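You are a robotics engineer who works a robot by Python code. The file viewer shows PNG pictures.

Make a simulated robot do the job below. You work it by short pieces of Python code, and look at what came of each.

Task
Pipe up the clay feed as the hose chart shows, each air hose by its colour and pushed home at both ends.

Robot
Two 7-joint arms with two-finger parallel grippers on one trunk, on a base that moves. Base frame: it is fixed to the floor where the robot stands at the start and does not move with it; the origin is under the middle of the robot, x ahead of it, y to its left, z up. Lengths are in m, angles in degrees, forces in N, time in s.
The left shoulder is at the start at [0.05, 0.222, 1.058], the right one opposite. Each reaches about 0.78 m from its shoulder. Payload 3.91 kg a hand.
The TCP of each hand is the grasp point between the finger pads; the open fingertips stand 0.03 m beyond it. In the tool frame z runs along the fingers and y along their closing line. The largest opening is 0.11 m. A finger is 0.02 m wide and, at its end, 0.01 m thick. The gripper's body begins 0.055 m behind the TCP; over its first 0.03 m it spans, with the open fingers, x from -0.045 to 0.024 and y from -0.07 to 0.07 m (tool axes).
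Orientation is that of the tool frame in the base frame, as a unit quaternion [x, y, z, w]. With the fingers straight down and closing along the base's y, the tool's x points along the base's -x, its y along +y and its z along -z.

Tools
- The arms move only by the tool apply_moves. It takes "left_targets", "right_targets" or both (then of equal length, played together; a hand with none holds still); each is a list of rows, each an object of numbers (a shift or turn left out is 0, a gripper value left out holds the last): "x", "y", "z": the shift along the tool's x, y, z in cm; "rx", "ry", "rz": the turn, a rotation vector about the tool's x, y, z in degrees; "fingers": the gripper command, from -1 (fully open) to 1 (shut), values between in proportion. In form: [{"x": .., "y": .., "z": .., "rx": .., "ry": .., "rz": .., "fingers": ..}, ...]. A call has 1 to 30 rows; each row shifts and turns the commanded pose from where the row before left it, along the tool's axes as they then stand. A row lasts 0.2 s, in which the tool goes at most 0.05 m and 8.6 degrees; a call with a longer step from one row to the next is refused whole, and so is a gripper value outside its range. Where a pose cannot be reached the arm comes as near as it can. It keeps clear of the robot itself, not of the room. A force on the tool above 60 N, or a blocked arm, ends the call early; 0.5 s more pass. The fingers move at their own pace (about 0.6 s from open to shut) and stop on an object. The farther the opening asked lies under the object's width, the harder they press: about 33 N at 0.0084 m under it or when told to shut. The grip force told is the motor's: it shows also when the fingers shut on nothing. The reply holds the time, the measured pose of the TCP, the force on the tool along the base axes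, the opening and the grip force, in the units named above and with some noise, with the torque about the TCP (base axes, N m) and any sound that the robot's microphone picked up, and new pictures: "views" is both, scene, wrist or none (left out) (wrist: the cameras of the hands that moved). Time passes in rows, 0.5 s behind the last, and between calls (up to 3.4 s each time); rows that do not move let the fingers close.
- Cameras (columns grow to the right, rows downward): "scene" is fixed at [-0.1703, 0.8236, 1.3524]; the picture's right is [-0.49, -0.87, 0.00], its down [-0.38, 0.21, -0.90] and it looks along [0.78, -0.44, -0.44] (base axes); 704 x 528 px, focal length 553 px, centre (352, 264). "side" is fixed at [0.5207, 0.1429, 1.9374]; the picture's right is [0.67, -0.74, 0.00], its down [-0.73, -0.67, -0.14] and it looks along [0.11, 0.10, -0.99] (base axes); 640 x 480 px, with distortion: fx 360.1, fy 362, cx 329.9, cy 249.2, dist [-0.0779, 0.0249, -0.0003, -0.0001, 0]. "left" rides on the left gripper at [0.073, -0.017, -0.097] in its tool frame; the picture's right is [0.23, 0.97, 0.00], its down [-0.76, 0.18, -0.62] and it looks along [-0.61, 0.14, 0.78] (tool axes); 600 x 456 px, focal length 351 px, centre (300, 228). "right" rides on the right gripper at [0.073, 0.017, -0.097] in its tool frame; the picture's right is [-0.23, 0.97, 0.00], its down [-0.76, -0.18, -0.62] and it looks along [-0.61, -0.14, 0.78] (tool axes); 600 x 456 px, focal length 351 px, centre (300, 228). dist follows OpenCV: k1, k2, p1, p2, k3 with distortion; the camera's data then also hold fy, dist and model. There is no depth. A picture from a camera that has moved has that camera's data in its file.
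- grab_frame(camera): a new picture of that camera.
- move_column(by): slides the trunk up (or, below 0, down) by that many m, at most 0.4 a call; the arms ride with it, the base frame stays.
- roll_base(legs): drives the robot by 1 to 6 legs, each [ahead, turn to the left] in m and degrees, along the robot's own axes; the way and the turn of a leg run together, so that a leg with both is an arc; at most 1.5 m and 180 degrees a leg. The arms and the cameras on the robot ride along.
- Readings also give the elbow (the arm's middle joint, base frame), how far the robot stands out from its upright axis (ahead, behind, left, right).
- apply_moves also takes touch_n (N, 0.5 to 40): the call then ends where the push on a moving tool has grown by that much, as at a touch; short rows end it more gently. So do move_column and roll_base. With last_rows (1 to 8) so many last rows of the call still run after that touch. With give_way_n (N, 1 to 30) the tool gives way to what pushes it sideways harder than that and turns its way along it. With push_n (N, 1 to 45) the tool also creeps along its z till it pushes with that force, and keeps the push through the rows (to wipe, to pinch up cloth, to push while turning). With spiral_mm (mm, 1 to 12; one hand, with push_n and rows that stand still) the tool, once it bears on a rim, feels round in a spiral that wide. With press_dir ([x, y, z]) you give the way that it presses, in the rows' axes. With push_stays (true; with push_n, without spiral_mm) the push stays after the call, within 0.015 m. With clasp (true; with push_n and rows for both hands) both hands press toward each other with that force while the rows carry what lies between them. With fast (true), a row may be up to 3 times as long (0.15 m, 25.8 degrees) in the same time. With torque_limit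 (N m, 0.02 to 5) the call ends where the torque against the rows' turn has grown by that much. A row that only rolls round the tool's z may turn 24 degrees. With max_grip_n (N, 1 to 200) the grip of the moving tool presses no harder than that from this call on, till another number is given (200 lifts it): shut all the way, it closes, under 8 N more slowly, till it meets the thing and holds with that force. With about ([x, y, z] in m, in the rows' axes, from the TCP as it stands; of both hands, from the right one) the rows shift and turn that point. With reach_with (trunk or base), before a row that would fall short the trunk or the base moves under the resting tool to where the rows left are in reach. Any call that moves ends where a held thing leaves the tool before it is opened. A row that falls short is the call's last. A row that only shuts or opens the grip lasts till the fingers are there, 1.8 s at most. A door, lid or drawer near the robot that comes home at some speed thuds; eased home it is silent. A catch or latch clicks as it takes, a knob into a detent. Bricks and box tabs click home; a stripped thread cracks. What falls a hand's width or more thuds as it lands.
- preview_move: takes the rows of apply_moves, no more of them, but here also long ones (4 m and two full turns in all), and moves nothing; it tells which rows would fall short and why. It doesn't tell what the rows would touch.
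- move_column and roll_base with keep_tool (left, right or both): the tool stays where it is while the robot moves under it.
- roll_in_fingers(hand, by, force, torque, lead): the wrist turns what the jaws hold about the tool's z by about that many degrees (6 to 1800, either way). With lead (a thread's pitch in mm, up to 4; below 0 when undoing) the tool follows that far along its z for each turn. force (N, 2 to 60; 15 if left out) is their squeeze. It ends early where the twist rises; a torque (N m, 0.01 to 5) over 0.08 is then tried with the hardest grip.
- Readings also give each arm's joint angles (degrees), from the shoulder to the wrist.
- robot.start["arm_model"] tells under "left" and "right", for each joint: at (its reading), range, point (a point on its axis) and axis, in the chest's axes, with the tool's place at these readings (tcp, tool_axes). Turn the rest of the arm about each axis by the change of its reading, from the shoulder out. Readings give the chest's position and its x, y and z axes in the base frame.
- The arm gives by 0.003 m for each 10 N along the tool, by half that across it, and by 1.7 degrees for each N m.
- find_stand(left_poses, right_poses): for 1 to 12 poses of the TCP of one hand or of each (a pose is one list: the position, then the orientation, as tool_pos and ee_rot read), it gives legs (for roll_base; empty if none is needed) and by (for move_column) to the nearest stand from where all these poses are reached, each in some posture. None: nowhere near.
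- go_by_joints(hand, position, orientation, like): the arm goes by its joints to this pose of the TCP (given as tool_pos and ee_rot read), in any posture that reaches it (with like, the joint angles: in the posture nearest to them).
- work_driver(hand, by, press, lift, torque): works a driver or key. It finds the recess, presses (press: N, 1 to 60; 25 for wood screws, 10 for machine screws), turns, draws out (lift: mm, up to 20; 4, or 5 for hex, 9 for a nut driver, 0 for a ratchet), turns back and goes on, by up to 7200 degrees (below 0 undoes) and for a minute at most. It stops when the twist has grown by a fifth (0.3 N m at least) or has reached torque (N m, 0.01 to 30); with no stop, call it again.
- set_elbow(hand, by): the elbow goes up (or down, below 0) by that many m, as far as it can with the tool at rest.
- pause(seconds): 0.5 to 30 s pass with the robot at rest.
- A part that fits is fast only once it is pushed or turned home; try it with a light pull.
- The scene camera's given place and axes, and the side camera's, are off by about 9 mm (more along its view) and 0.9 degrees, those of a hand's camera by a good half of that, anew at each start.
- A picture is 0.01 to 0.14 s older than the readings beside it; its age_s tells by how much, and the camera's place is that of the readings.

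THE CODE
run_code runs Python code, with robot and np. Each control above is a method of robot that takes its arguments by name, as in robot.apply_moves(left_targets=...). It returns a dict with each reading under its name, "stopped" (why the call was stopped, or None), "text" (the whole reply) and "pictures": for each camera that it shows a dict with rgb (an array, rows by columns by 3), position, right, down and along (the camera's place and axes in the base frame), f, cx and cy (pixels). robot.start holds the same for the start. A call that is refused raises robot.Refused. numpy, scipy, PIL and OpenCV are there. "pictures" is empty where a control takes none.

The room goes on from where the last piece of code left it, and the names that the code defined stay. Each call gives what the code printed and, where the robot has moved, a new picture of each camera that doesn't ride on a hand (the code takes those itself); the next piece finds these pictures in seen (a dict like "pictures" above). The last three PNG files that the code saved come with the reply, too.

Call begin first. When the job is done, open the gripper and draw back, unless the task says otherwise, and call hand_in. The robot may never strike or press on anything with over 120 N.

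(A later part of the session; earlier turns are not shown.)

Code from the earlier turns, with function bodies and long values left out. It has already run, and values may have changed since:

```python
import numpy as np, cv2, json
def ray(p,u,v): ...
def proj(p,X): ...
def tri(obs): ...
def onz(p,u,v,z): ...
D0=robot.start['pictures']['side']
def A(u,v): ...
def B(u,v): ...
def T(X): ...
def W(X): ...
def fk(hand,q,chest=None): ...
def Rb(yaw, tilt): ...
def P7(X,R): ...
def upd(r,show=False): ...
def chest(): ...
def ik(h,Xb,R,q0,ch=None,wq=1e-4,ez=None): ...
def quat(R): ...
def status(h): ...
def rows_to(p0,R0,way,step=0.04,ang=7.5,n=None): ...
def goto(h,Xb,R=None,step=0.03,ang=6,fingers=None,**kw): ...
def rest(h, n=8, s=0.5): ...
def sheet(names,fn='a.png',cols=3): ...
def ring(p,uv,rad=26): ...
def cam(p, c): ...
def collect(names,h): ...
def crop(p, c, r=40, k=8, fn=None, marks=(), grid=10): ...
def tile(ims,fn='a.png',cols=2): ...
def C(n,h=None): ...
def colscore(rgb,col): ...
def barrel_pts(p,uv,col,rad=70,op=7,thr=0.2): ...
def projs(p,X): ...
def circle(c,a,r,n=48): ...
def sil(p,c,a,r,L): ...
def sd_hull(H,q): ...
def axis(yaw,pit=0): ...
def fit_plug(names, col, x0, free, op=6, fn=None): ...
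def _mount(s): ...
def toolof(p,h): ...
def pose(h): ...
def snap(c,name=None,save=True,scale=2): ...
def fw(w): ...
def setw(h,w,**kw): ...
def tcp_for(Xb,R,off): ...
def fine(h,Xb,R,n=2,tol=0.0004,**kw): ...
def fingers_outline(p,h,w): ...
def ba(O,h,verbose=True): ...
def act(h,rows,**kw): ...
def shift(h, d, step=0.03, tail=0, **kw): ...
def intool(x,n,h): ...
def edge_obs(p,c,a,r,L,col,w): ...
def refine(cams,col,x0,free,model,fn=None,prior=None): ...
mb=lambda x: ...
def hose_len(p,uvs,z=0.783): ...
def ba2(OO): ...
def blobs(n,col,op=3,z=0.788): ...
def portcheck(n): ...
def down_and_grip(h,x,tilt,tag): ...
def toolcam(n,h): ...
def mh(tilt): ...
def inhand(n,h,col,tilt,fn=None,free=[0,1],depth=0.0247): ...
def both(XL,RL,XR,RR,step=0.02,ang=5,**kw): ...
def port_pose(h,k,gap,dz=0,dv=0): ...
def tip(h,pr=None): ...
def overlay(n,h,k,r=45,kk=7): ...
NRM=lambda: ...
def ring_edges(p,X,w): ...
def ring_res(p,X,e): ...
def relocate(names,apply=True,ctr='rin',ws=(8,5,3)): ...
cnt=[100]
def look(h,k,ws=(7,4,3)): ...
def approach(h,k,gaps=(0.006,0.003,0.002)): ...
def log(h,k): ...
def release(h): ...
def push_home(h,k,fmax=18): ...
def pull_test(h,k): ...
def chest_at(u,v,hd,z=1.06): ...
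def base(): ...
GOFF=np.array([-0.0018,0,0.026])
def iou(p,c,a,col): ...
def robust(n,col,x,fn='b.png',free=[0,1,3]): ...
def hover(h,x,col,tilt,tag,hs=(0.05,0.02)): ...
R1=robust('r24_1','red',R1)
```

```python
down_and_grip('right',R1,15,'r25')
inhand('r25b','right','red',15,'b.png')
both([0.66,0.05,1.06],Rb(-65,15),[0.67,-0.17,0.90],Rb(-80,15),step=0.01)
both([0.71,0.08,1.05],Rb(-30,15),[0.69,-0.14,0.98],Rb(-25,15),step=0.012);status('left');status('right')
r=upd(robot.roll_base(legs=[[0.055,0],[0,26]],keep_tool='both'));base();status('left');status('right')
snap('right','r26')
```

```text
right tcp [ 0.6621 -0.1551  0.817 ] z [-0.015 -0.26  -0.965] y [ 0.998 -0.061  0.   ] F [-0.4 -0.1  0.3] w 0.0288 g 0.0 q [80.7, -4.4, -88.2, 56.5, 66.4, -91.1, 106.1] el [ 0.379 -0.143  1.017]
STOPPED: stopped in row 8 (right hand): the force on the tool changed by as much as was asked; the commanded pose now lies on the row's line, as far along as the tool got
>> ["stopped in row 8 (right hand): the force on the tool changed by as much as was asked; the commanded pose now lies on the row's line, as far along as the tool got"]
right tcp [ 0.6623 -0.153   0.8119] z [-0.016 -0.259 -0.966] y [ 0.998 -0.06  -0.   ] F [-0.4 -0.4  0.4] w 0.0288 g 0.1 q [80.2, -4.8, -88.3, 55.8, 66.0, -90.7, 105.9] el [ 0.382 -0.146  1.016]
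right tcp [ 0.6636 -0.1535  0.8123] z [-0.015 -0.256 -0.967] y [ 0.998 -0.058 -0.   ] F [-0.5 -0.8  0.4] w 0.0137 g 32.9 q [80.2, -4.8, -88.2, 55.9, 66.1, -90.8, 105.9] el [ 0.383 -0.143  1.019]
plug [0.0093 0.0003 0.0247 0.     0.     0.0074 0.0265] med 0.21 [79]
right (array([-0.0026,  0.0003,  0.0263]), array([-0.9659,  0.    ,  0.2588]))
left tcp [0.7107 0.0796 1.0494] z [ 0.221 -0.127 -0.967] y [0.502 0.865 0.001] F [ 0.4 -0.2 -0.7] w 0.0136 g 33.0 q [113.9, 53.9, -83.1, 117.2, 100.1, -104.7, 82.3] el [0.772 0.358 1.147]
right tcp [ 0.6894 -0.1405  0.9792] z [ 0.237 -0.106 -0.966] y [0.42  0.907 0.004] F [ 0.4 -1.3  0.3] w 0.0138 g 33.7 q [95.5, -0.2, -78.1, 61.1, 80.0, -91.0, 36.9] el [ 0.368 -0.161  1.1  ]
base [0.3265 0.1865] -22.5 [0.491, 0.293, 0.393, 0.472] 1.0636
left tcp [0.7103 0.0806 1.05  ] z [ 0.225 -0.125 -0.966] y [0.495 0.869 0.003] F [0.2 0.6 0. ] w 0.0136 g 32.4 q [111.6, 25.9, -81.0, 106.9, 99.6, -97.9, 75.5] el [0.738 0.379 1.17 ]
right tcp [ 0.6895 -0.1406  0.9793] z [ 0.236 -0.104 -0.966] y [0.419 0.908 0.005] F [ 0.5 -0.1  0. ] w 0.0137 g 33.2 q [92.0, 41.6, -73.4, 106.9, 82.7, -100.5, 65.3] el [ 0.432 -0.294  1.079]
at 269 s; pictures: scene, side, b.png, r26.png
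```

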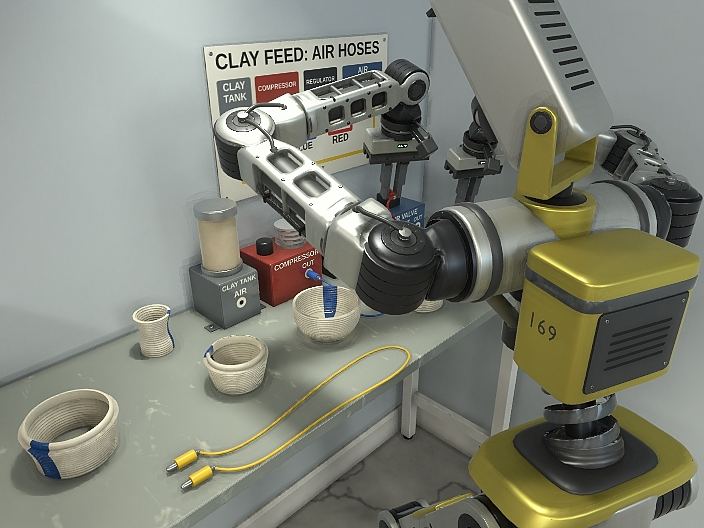

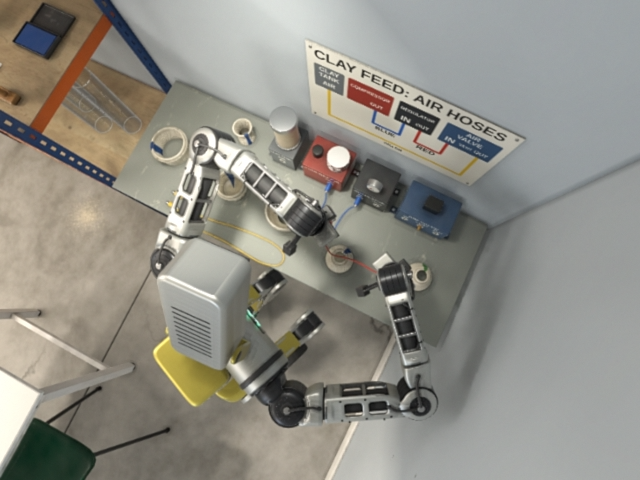

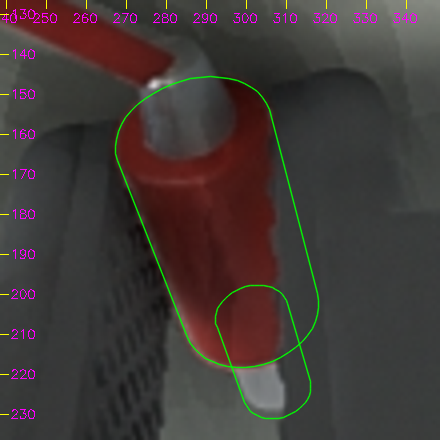

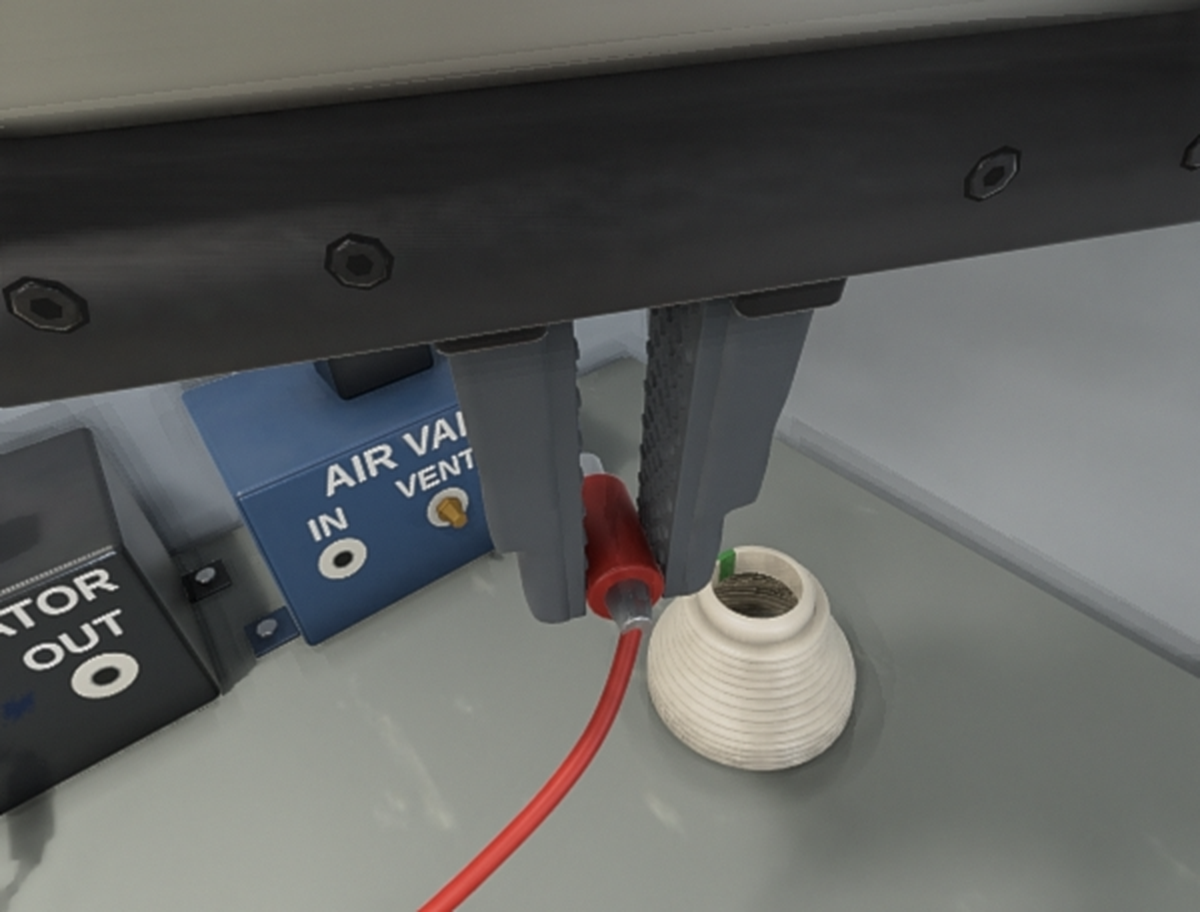

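```python
both([0.81,0.0,0.98],Rb(0,15),[0.805,-0.21,0.97],Rb(10,15),step=0.012);status('left');status('right')
n=snap('left','l29',save=False);inhand('l29','left','red',15,'c.png');relocate(['l29'],ctr='rout',ws=(10,6,3))
X,R=port_pose('left','rout',0.03)
both(X+[0,0,0.04],R,[0.81,-0.215,0.94],Rb(25,15),step=0.012)
X,R=port_pose('left','rout',0.015);goto('left',X,R,step=0.01);status('left');status('right')
n,e=approach('left','rout',gaps=(0.007,0.003))
snap('right','r27')
tile([overlay(n,'left','rout'),overlay('r27','left','rout')],'a.png')
```

```text
left tcp [ 0.8095 -0.0013  0.9802] z [ 0.259 -0.002 -0.966] y [ 0.004  1.    -0.001] F [-0.2 -0.3 -0.5] w 0.0136 g 32.8 q [105.1, 8.7, -91.7, 73.6, 89.1, -94.0, 86.5] el [0.734 0.287 1.134]
right tcp [ 0.8045 -0.2113  0.9705] z [ 0.259  0.038 -0.965] y [-0.172  0.985 -0.007] F [-0.  -0.4 -0.6] w 0.0137 g 32.5 q [93.1, 30.2, -75.5, 66.4, 84.7, -90.6, 3.2] el [ 0.478 -0.264  1.077]
plug [ 0.007  -0.0001  0.0247  0.      0.      0.0074  0.0265] med 0.32 [77]
left (array([-0.0003, -0.0001,  0.0257]), array([-0.9659,  0.    ,  0.2588]))
shift mm/mrad [-0.27 -0.92 -0.41 -0.81] med 0.15 [('l29', 'comp', 40), ('l29', 'rin', 24), ('l29', 'rout', 71), ('l29', 'vin', 72)]
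left tcp [ 0.8286 -0.02    0.8498] z [ 0.258  0.002 -0.966] y [-0.004  1.     0.001] F [-0.8 -0.2 -0.9] w 0.0136 g 33.0 q [92.1, 5.1, -98.7, 67.5, 80.2, -81.9, 86.8] el [0.736 0.265 1.063]
right tcp [ 0.8111 -0.2131  0.9403] z [ 0.228  0.116 -0.967] y [-0.427  0.904  0.007] F [-0.4 -0.5  0.4] w 0.0137 g 32.9 q [89.5, 28.8, -74.6, 61.2, 86.6, -88.9, -15.9] el [ 0.488 -0.258  1.06 ]
shift mm/mrad [-0.81  0.12  0.37 -0.08] med 0.21 [('l113', 'comp', 43), ('l113', 'rin', 22), ('l113', 'rout', 27), ('l113', 'vin', 72)]
l113 port-tip mm [17.17 -0.13 -0.77] axis [ 1.     0.004 -0.001]
shift mm/mrad [ 1.05  1.23  0.31 -0.11] med 0.24 [('l114', 'comp', 46), ('l114', 'rin', 33), ('l114', 'rout', 31), ('l114', 'vin', 72)]
l114 port-tip mm [ 6.14 -0.4   1.06] axis [ 1.     0.004 -0.002]
shift mm/mrad [ 0.19 -0.37 -0.79  0.72] med 0.2 [('l115', 'comp', 46), ('l115', 'rin', 41), ('l115', 'vin', 72)]
l115 port-tip mm [ 2.87  0.27 -1.3 ] axis [ 1.     0.006 -0.   ]
at 277 s; pictures: scene, side, c.png, r27.png, a.png
```

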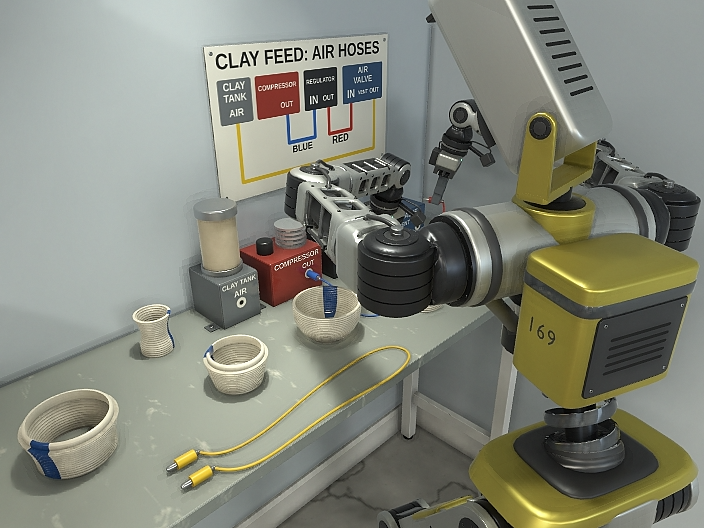

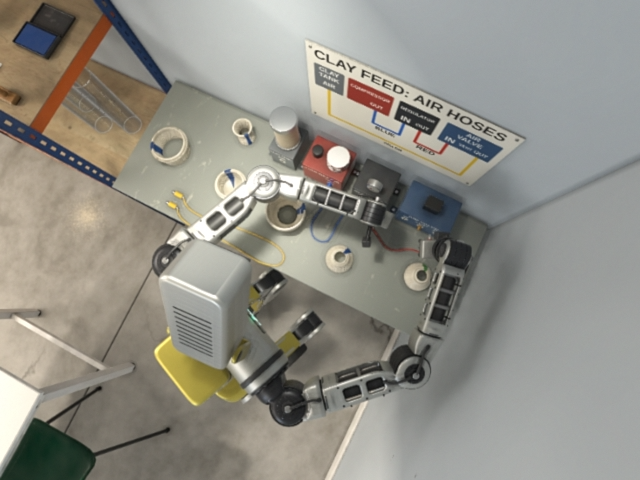

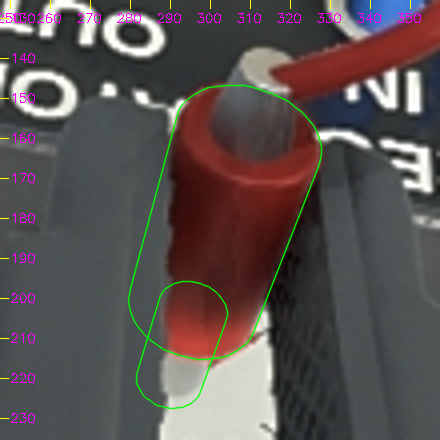

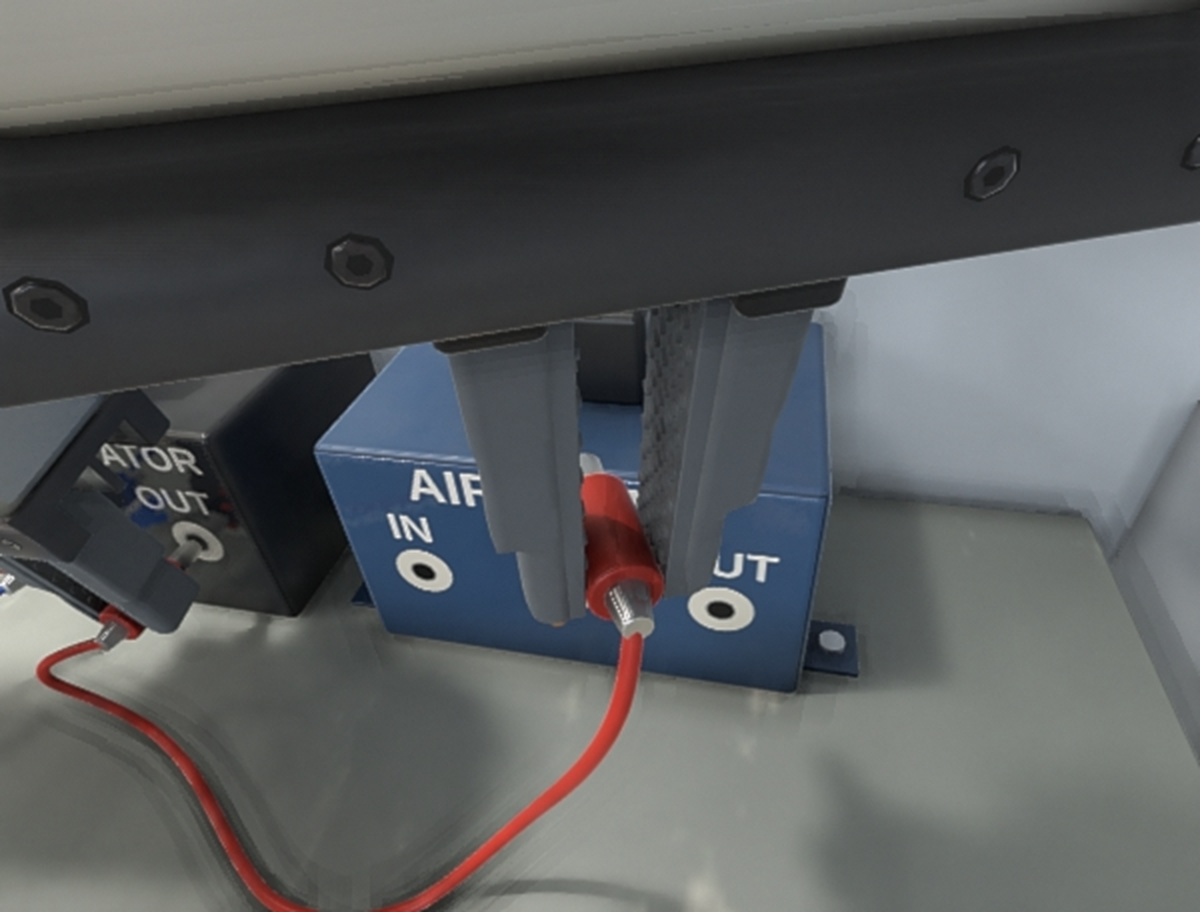

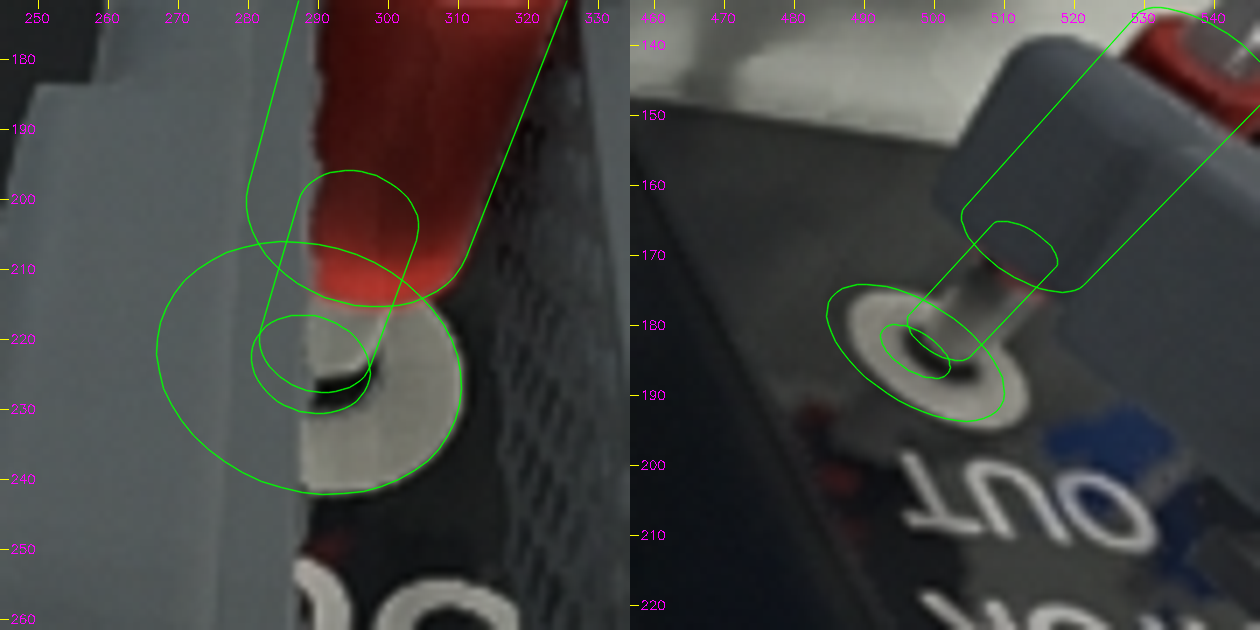

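```python
def trim(h,k,e,tol=0.0006):
    for i in range(3):
        if np.hypot(e[1],e[2])<tol:break
        shift(h,[0,e[1]*0.8,e[2]*0.8]);n,e=look(h,k)
    return e
e=trim('left','rout',e)
ok,n,e=push_home('left','rout')
if ok:
    n2,e=pull_test('left','rout');tile([overlay(n,'left','rout'),overlay(n2,'left','rout')],'a.png')
```

```text
shift mm/mrad [-1.1   0.41  0.43  0.14] med 0.17 [('l116', 'comp', 47), ('l116', 'rin', 41), ('l116', 'vin', 72)]
l116 port-tip mm [ 3.21  0.47 -0.17] axis [ 1.     0.007 -0.001]
   depth mm [ 1.06 -0.95  0.14] F [ 0.5 -1.5  0.1] Tq [ 0.02 -0.04 -0.02] w 0.0136
   depth mm [ 1.9  -0.39  0.95] F [-0.9  1.1  2.5] Tq [ 0.   -0.05 -0.01] w 0.0136
   depth mm [ 3.27 -0.94  1.37] F [-3.   0.5  2.6] Tq [-0.01 -0.02  0.  ] w 0.0136
   depth mm [ 7.32 -0.77  1.82] F [-2.7 -0.1  4.4] Tq [ 0.06 -0.05  0.  ] w 0.0136
   depth mm [ 7.47 -0.9   1.4 ] F [-6.2  1.6  2.8] Tq [0.   0.05 0.06] w 0.0136
   depth mm [ 9.54 -1.05  1.52] F [-8.7  2.   2.3] Tq [0.05 0.14 0.09] w 0.0136
   depth mm [ 8.5  -0.21  2.38] F [-10.7   4.2   2.8] Tq [0.14 0.16 0.12] w 0.0136
>> ['heard: snap']
   depth mm [12.73 -0.29  1.36] F [-8.2  3.3  2.8] Tq [0.1  0.12 0.07] w 0.0136
   depth mm [12.96 -0.34  1.34] F [-12.5   4.4   3.7] Tq [0.08 0.13 0.08] w 0.0136
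   depth mm [12.76 -1.06  1.43] F [-17.2   5.9   3.3] Tq [0.16 0.24 0.12] w 0.0136
   depth mm [13.67 -1.87  1.47] F [-24.    7.7   2.1] Tq [0.17 0.29 0.16] w 0.0136
shift mm/mrad [ 0.48 -1.67  0.34  0.13] med 0.27 [('l117', 'rin', 44), ('l117', 'vin', 72)]
l117 port-tip mm [-13.18   0.2   -1.14] axis [ 1.     0.003 -0.021]
snap heard True
   depth mm [13.34  1.59  1.78] F [ 5.5 -1.6  2.6] Tq [-0.07 -0.17 -0.05] w 0.0136
shift mm/mrad [ 0.32  1.77  0.45 -2.16] med 0.22 [('l118', 'rin', 42), ('l118', 'vin', 72)]
l118 port-tip mm [-13.01   0.19  -1.33] axis [1.    0.003 0.008]
at 300 s; pictures: scene, side, a.png
```

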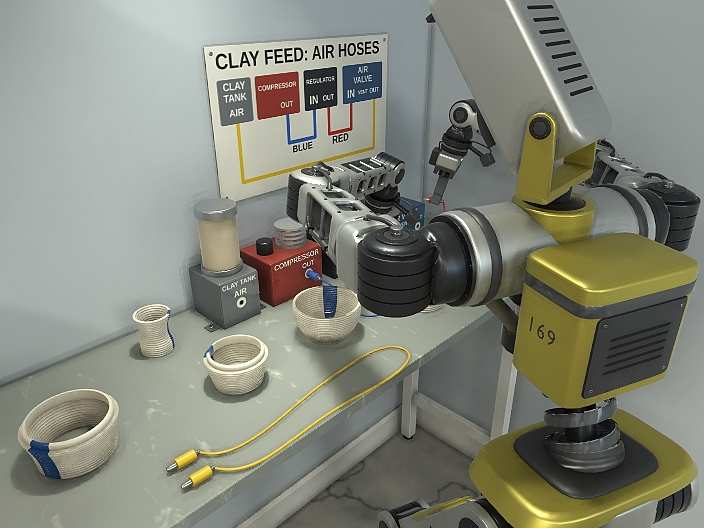

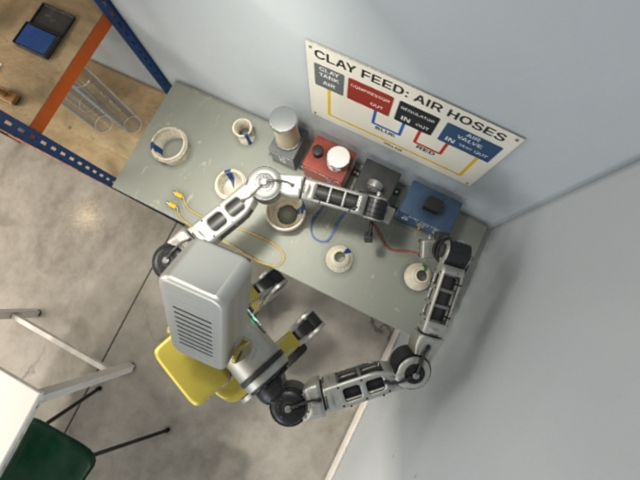

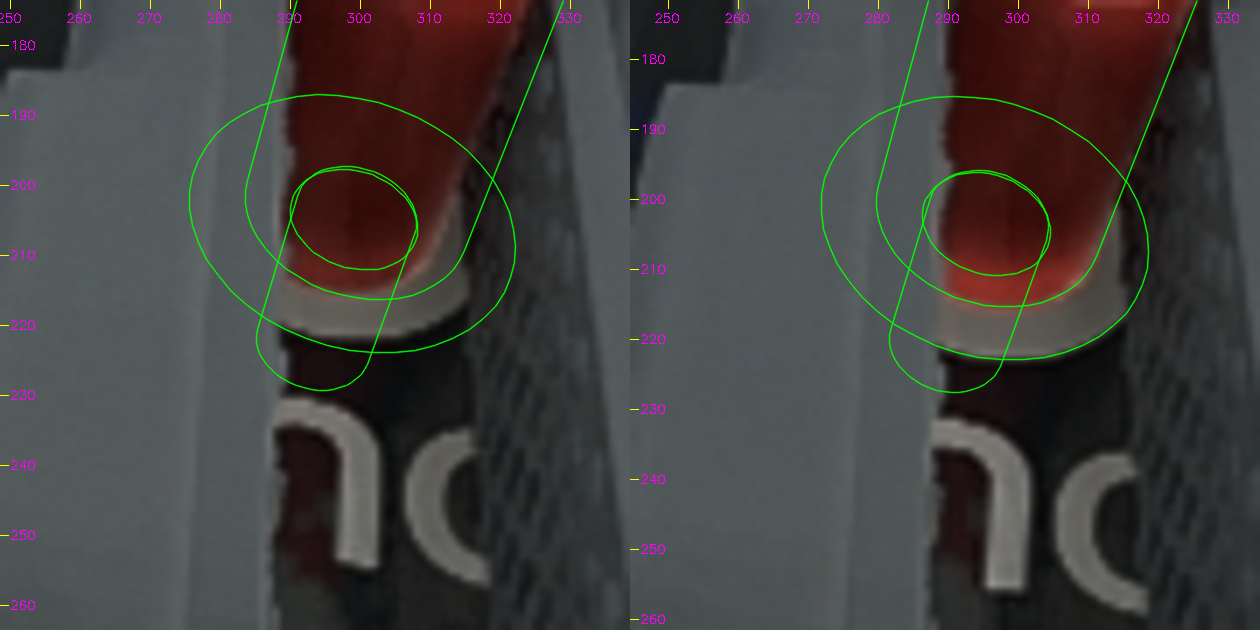

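```python
release('left');snap('left','l30')
goto('left',[0.79,0.09,0.98],Rb(-45,15));status('left')
snap('right','r28',save=False);inhand('r28','right','red',15);relocate(['r28'],ctr='vin',ws=(10,6,3))
X,R=port_pose('right','vin',0.035);goto('right',X+[0,0,0.04],R,step=0.012)
X,R=port_pose('right','vin',0.015);goto('right',X,R,step=0.01);status('right')
n,e=approach('right','vin',gaps=(0.007,0.003));e=trim('right','vin',e);n='r%d'%cnt[0]
snap('left','l31')
tile([overlay(n,'right','vin'),overlay('l31','right','vin')],'a.png')
```

```text
F before opening [0.3 0.5 2.6]
left tcp [ 0.8473 -0.0198  0.8939] z [ 0.257 -0.002 -0.966] y [-0.006  1.    -0.004] F [ 0.9  0.3 -0.4] w 0.0277 g 0.2 q [95.7, 4.7, -95.9, 63.2, 82.7, -85.3, 82.0] el [0.735 0.262 1.087]
left tcp [0.7898 0.0892 0.9812] z [ 0.185 -0.176 -0.967] y [0.709 0.705 0.007] F [ 0.3 -0.1  0.3] w 0.0277 g 0.0 q [103.8, 32.9, -87.1, 101.0, 92.5, -87.9, 46.2] el [0.746 0.408 1.12 ]
plug [0.0092 0.0004 0.0247 0.     0.     0.0074 0.0265] med 0.45 [78]
right (array([-0.0025,  0.0004,  0.0263]), array([-0.9659,  0.    ,  0.2588]))
shift mm/mrad [-0.63  1.05  0.58 -0.62] med 0.15 [('r28', 'rin', 53), ('r28', 'rout', 50), ('r28', 'vin', 72), ('r28', 'vout', 72)]
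right tcp [ 0.828  -0.1178  0.8506] z [ 0.261 -0.004 -0.965] y [-0.002  1.    -0.005] F [0.1 1.  0. ] w 0.0137 g 33.4 q [81.6, 21.1, -80.7, 71.5, 73.6, -79.9, 27.1] el [ 0.513 -0.228  1.019]
shift mm/mrad [ 0.97 -2.5  -0.68  2.03] med 0.2 [('r119', 'rout', 44), ('r119', 'vin', 30), ('r119', 'vout', 72)]
r119 port-tip mm [17.09 -2.84 -1.13] axis [1.    0.002 0.002]
shift mm/mrad [-0.41  0.54  0.15 -0.46] med 0.17 [('r120', 'rout', 43), ('r120', 'vin', 24), ('r120', 'vout', 72)]
r120 port-tip mm [ 6.59  0.15 -0.09] axis [1.    0.004 0.002]
shift mm/mrad [-0.36  0.66 -0.84 -0.47] med 0.18 [('r121', 'rout', 44), ('r121', 'vin', 18), ('r121', 'vout', 72)]
r121 port-tip mm [ 3.41 -0.32 -0.15] axis [1.    0.003 0.001]
at 311 s; pictures: scene, side, l30.png, l31.png, a.png
```

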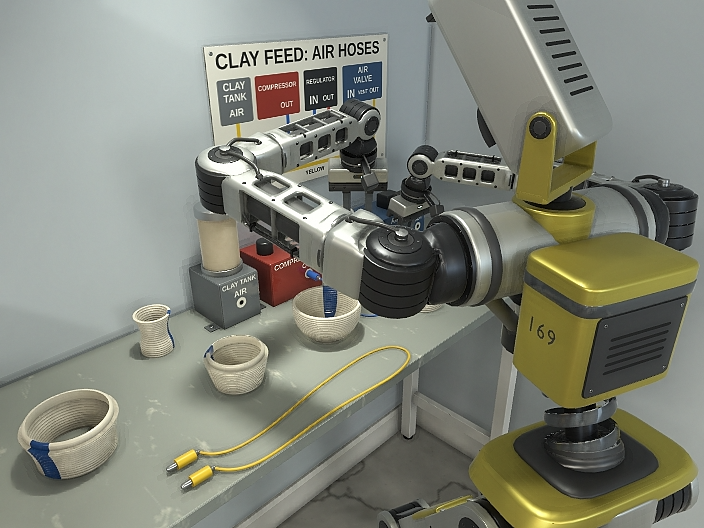

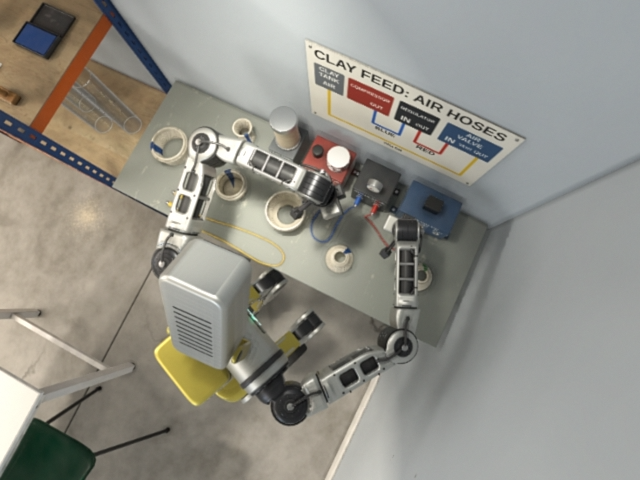

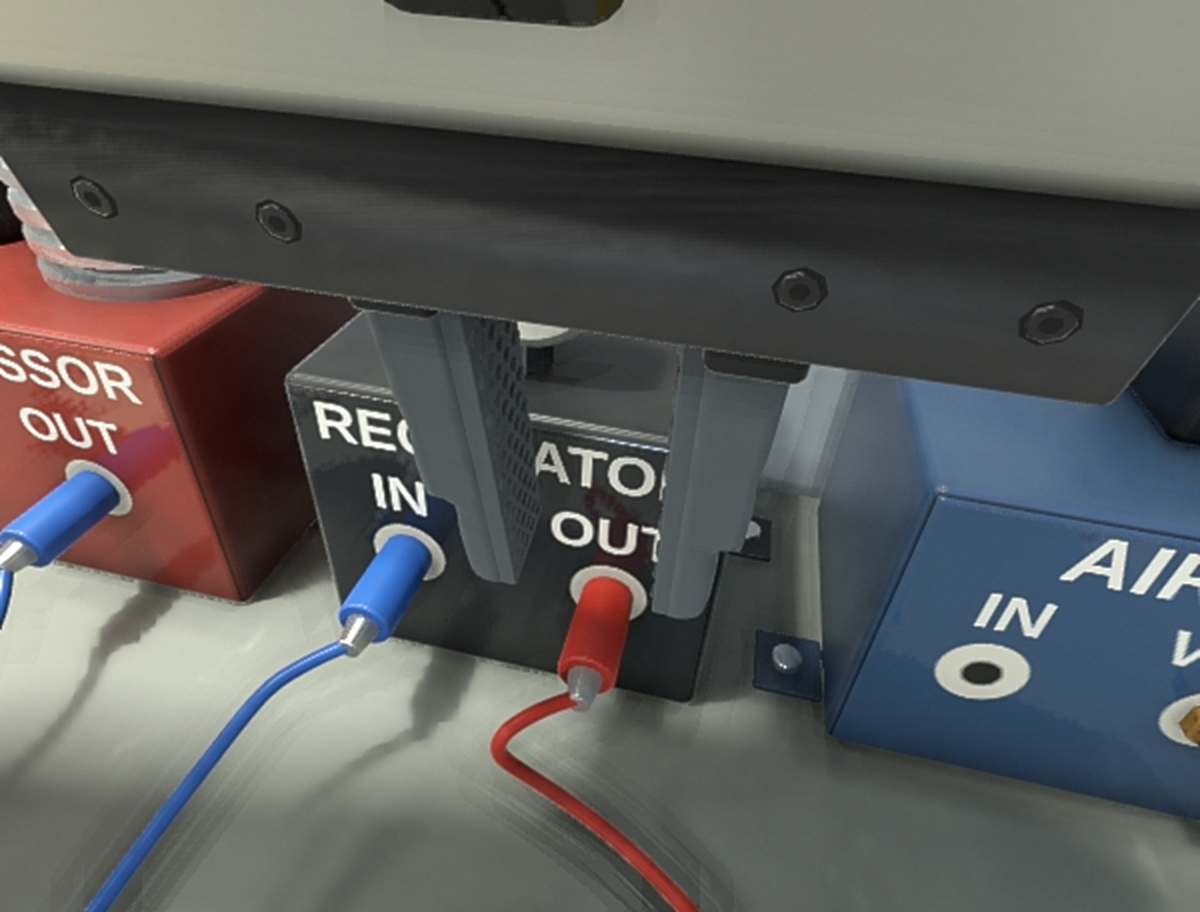

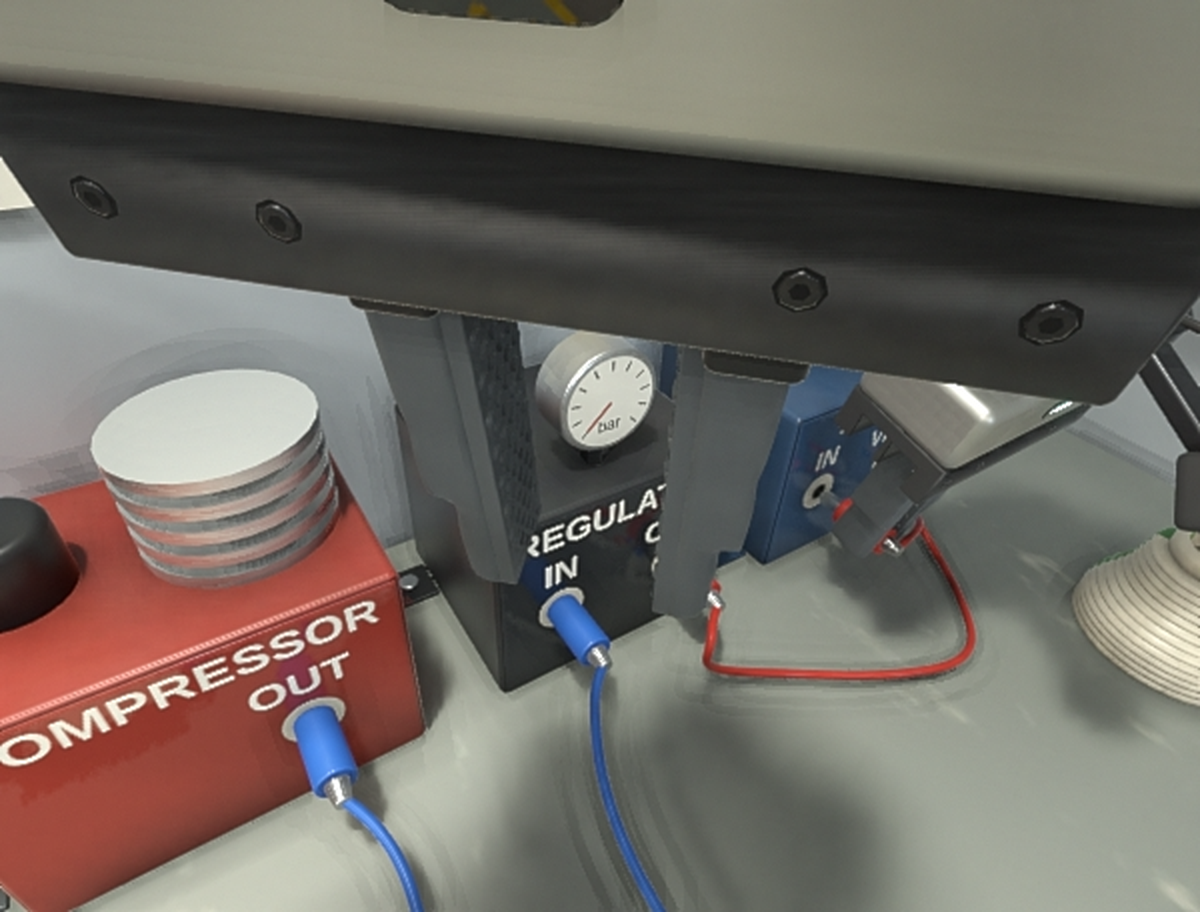

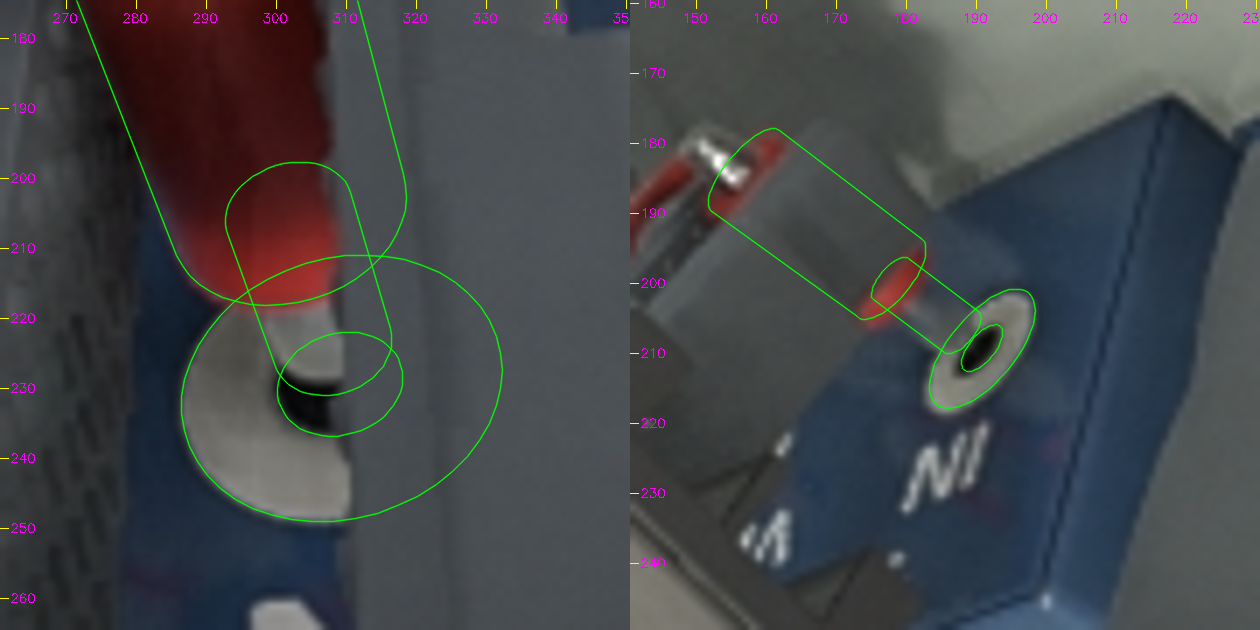

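```python
ok,n,e=push_home('right','vin')
if ok:
    n2,e=pull_test('right','vin');tile([overlay(n,'right','vin'),overlay(n2,'right','vin')],'a.png');snap('right','r29')
```

```text
depth mm [0.06 0.54 0.06] F [-0.8 -0.5 -0.2] Tq [0.02 0.02 0.  ] w 0.0137
   depth mm [ 2.   -0.25  0.1 ] F [ 0.1 -0.3 -0.2] Tq [-0.05 -0.02  0.  ] w 0.0137
   depth mm [ 3.52 -1.08  1.45] F [-2.7  0.3  0.3] Tq [0.01 0.04 0.01] w 0.0137
   depth mm [5.71 0.08 0.72] F [-4.9  0.7 -0.4] Tq [0.04 0.09 0.05] w 0.0137
   depth mm [ 7.01 -0.81  0.95] F [-4.8  0.2  2. ] Tq [-0.03  0.04  0.02] w 0.0137
   depth mm [8.49 0.11 1.  ] F [-6.9 -1.3 -0.2] Tq [0.01 0.12 0.03] w 0.0137
   depth mm [10.32 -0.17  0.75] F [-9.4 -0.9  1.8] Tq [-0.02  0.17 -0.02] w 0.0137
>> ['heard: snap']
   depth mm [12.62 -0.42  0.6 ] F [-9.1  1.9  1.8] Tq [0.01 0.16 0.  ] w 0.0137
   depth mm [14.87  0.11  0.8 ] F [-12.8   0.    2. ] Tq [-0.01  0.18 -0.03] w 0.0137
   depth mm [14.   -1.42  1.03] F [-21.    0.1   3. ] Tq [ 0.    0.29 -0.04] w 0.0137
shift mm/mrad [-0.09 -1.34  0.82 -1.84] med 0.22 [('r122', 'rout', 45), ('r122', 'vout', 72)]
r122 port-tip mm [-14.09   0.09  -0.21] axis [ 1.    -0.002 -0.019]
snap heard True
   depth mm [13.77  0.64 -0.14] F [ 7.1 -0.1 -0.9] Tq [-0.03 -0.21  0.  ] w 0.0137
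shift mm/mrad [-0.28  0.69 -0.51  0.56] med 0.19 [('r123', 'rout', 45), ('r123', 'vout', 72)]
r123 port-tip mm [-14.04   0.05  -0.37] axis [1.    0.001 0.007]
at 330 s; pictures: scene, side, a.png, r29.png
```

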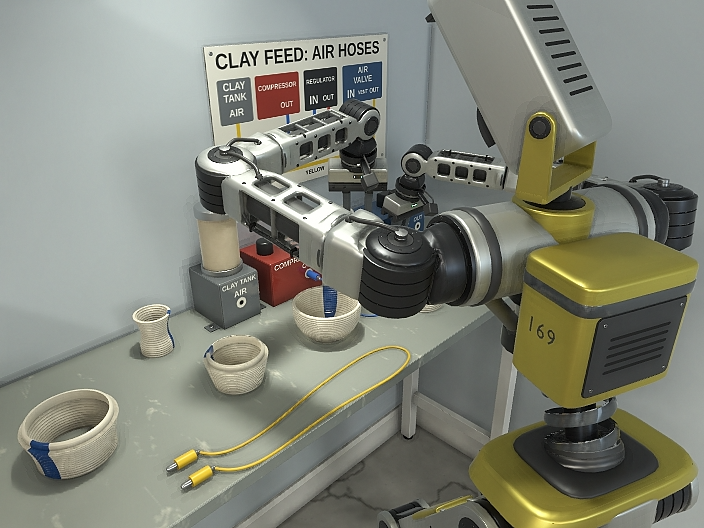

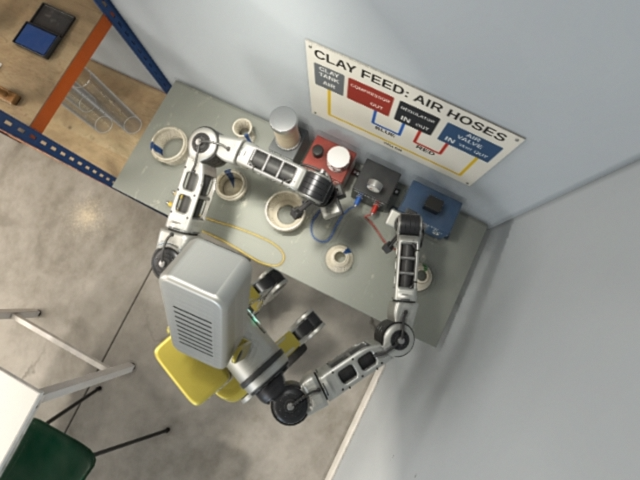

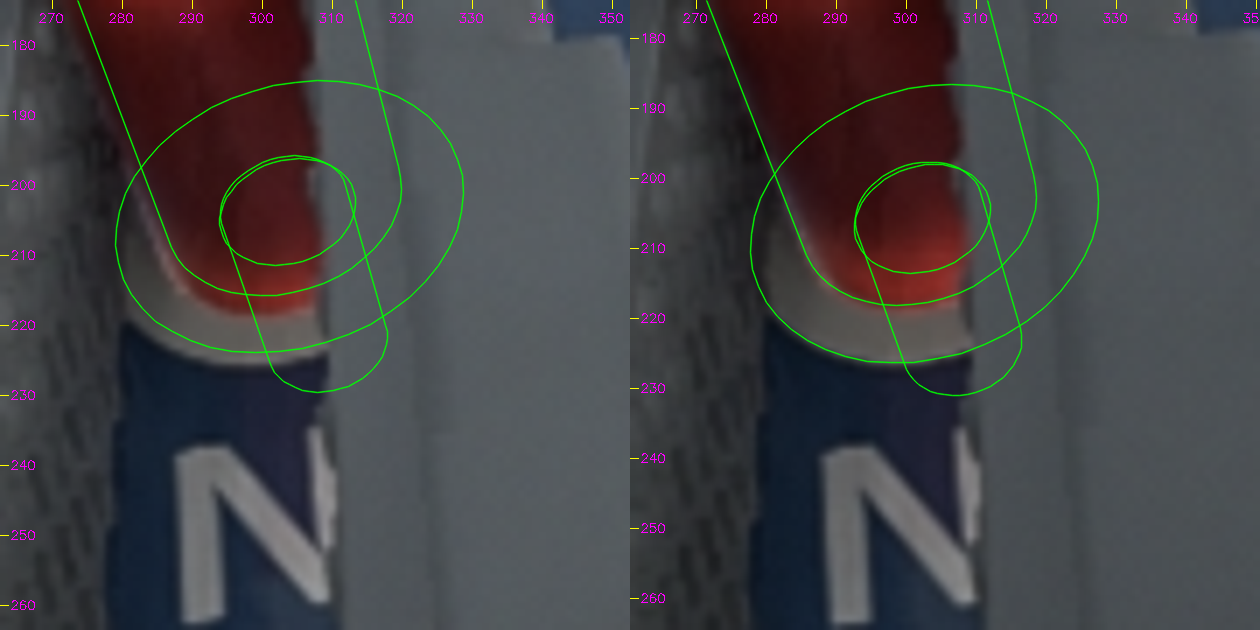

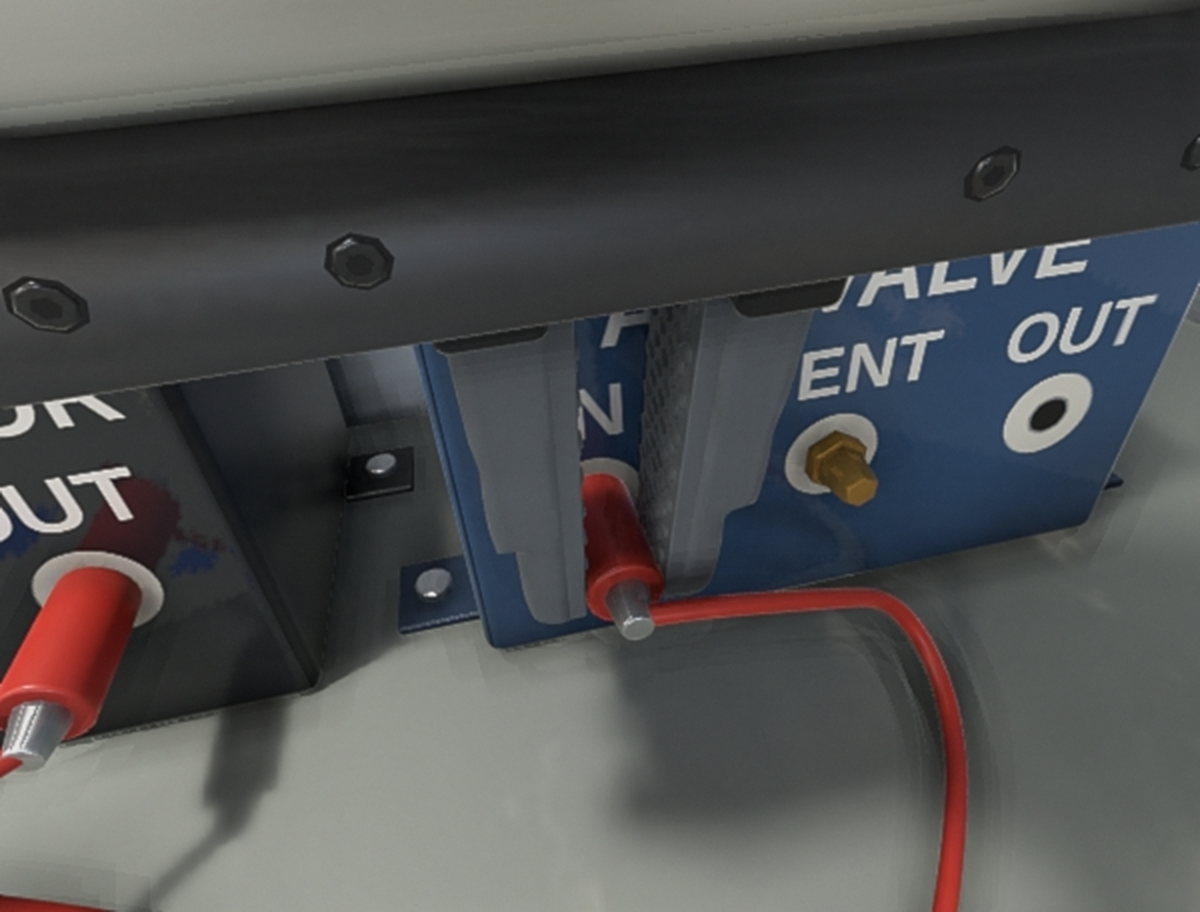

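```python
release('right');snap('right','r30')
for uv in [(133,370),(168,431)]:print('feet',T(onz(D0,*uv,0)))
both([0.72,0.10,1.06],Rb(-30,15),[0.72,-0.12,1.02],Rb(0,15));status('left');status('right')
r=upd(robot.roll_base(legs=[[0,-22]],keep_tool='both'));base()
goto('right',[0.62,-0.10,1.03],Rb(-20,15));goto('left',[0.72,0.10,1.08],Rb(-40,15));status('left');status('right')
r=upd(robot.roll_base(legs=[[-0.13,0],[0,45]]));base();status('left');status('right')
```

```text
F before opening [2.5 0.5 0.7]
right tcp [ 0.8462 -0.1209  0.8957] z [ 0.263  0.    -0.965] y [-0.003  1.    -0.001] F [-0.5 -1.6 -0.5] w 0.0286 g 0.1 q [85.5, 17.5, -78.4, 64.3, 75.7, -83.3, 23.0] el [ 0.525 -0.215  1.046]
feet [-0.2443  0.775   0.    ]
feet [-0.4325  0.4579  0.    ]
left tcp [0.7206 0.1004 1.0594] z [ 0.221 -0.127 -0.967] y [0.5   0.866 0.   ] F [-0.2  0.9 -0.9] w 0.0277 g 0.0 q [113.9, 30.2, -82.0, 108.0, 102.0, -97.6, 72.3] el [0.734 0.402 1.177]
right tcp [ 0.722  -0.1166  1.0195] z [ 0.258 -0.002 -0.966] y [ 0.005  1.    -0.001] F [-0.1 -0.8 -0.3] w 0.0286 g 0.1 q [95.6, 35.0, -71.0, 96.8, 87.6, -99.9, 38.9] el [ 0.46  -0.275  1.096]
base [0.3269 0.186 ] -44.7 [0.542, 0.293, 0.525, 0.293] 1.064
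left tcp [0.7232 0.1006 1.0779] z [ 0.195 -0.169 -0.966] y [ 0.643  0.766 -0.004] F [ 0.6 -0.2 -0.1] w 0.0277 g 0.0 q [118.6, 58.1, -77.7, 122.8, 109.2, -106.5, 72.7] el [0.793 0.375 1.147]
right tcp [ 0.621  -0.101   1.0293] z [ 0.242 -0.088 -0.966] y [ 0.341  0.94  -0.   ] F [-0.  -0.5  0. ] w 0.0286 g 0.1 q [100.4, 16.8, -72.8, 100.3, 90.5, -100.4, 59.2] el [ 0.361 -0.253  1.119]
base [0.2342 0.2766] 0.1 [0.444, 0.293, 0.527, 0.35] 1.0624
left tcp [0.574  0.4969 1.0786] z [ 0.26   0.019 -0.966] y [-0.086  0.996 -0.004] F [ 1.  -0.1 -0.1] w 0.0277 g 0.0 q [118.5, 58.0, -77.7, 123.0, 109.2, -106.5, 73.0] el [0.429 0.742 1.146]
right tcp [0.6447 0.2802 1.0287] z [ 0.234  0.11  -0.966] y [-0.421  0.907  0.001] F [-0.3 -1.   0.1] w 0.0286 g 0.0 q [100.4, 16.9, -72.7, 100.5, 90.6, -100.5, 59.3] el [ 0.569 -0.011  1.12 ]
at 346 s; pictures: scene, side, r30.png
```

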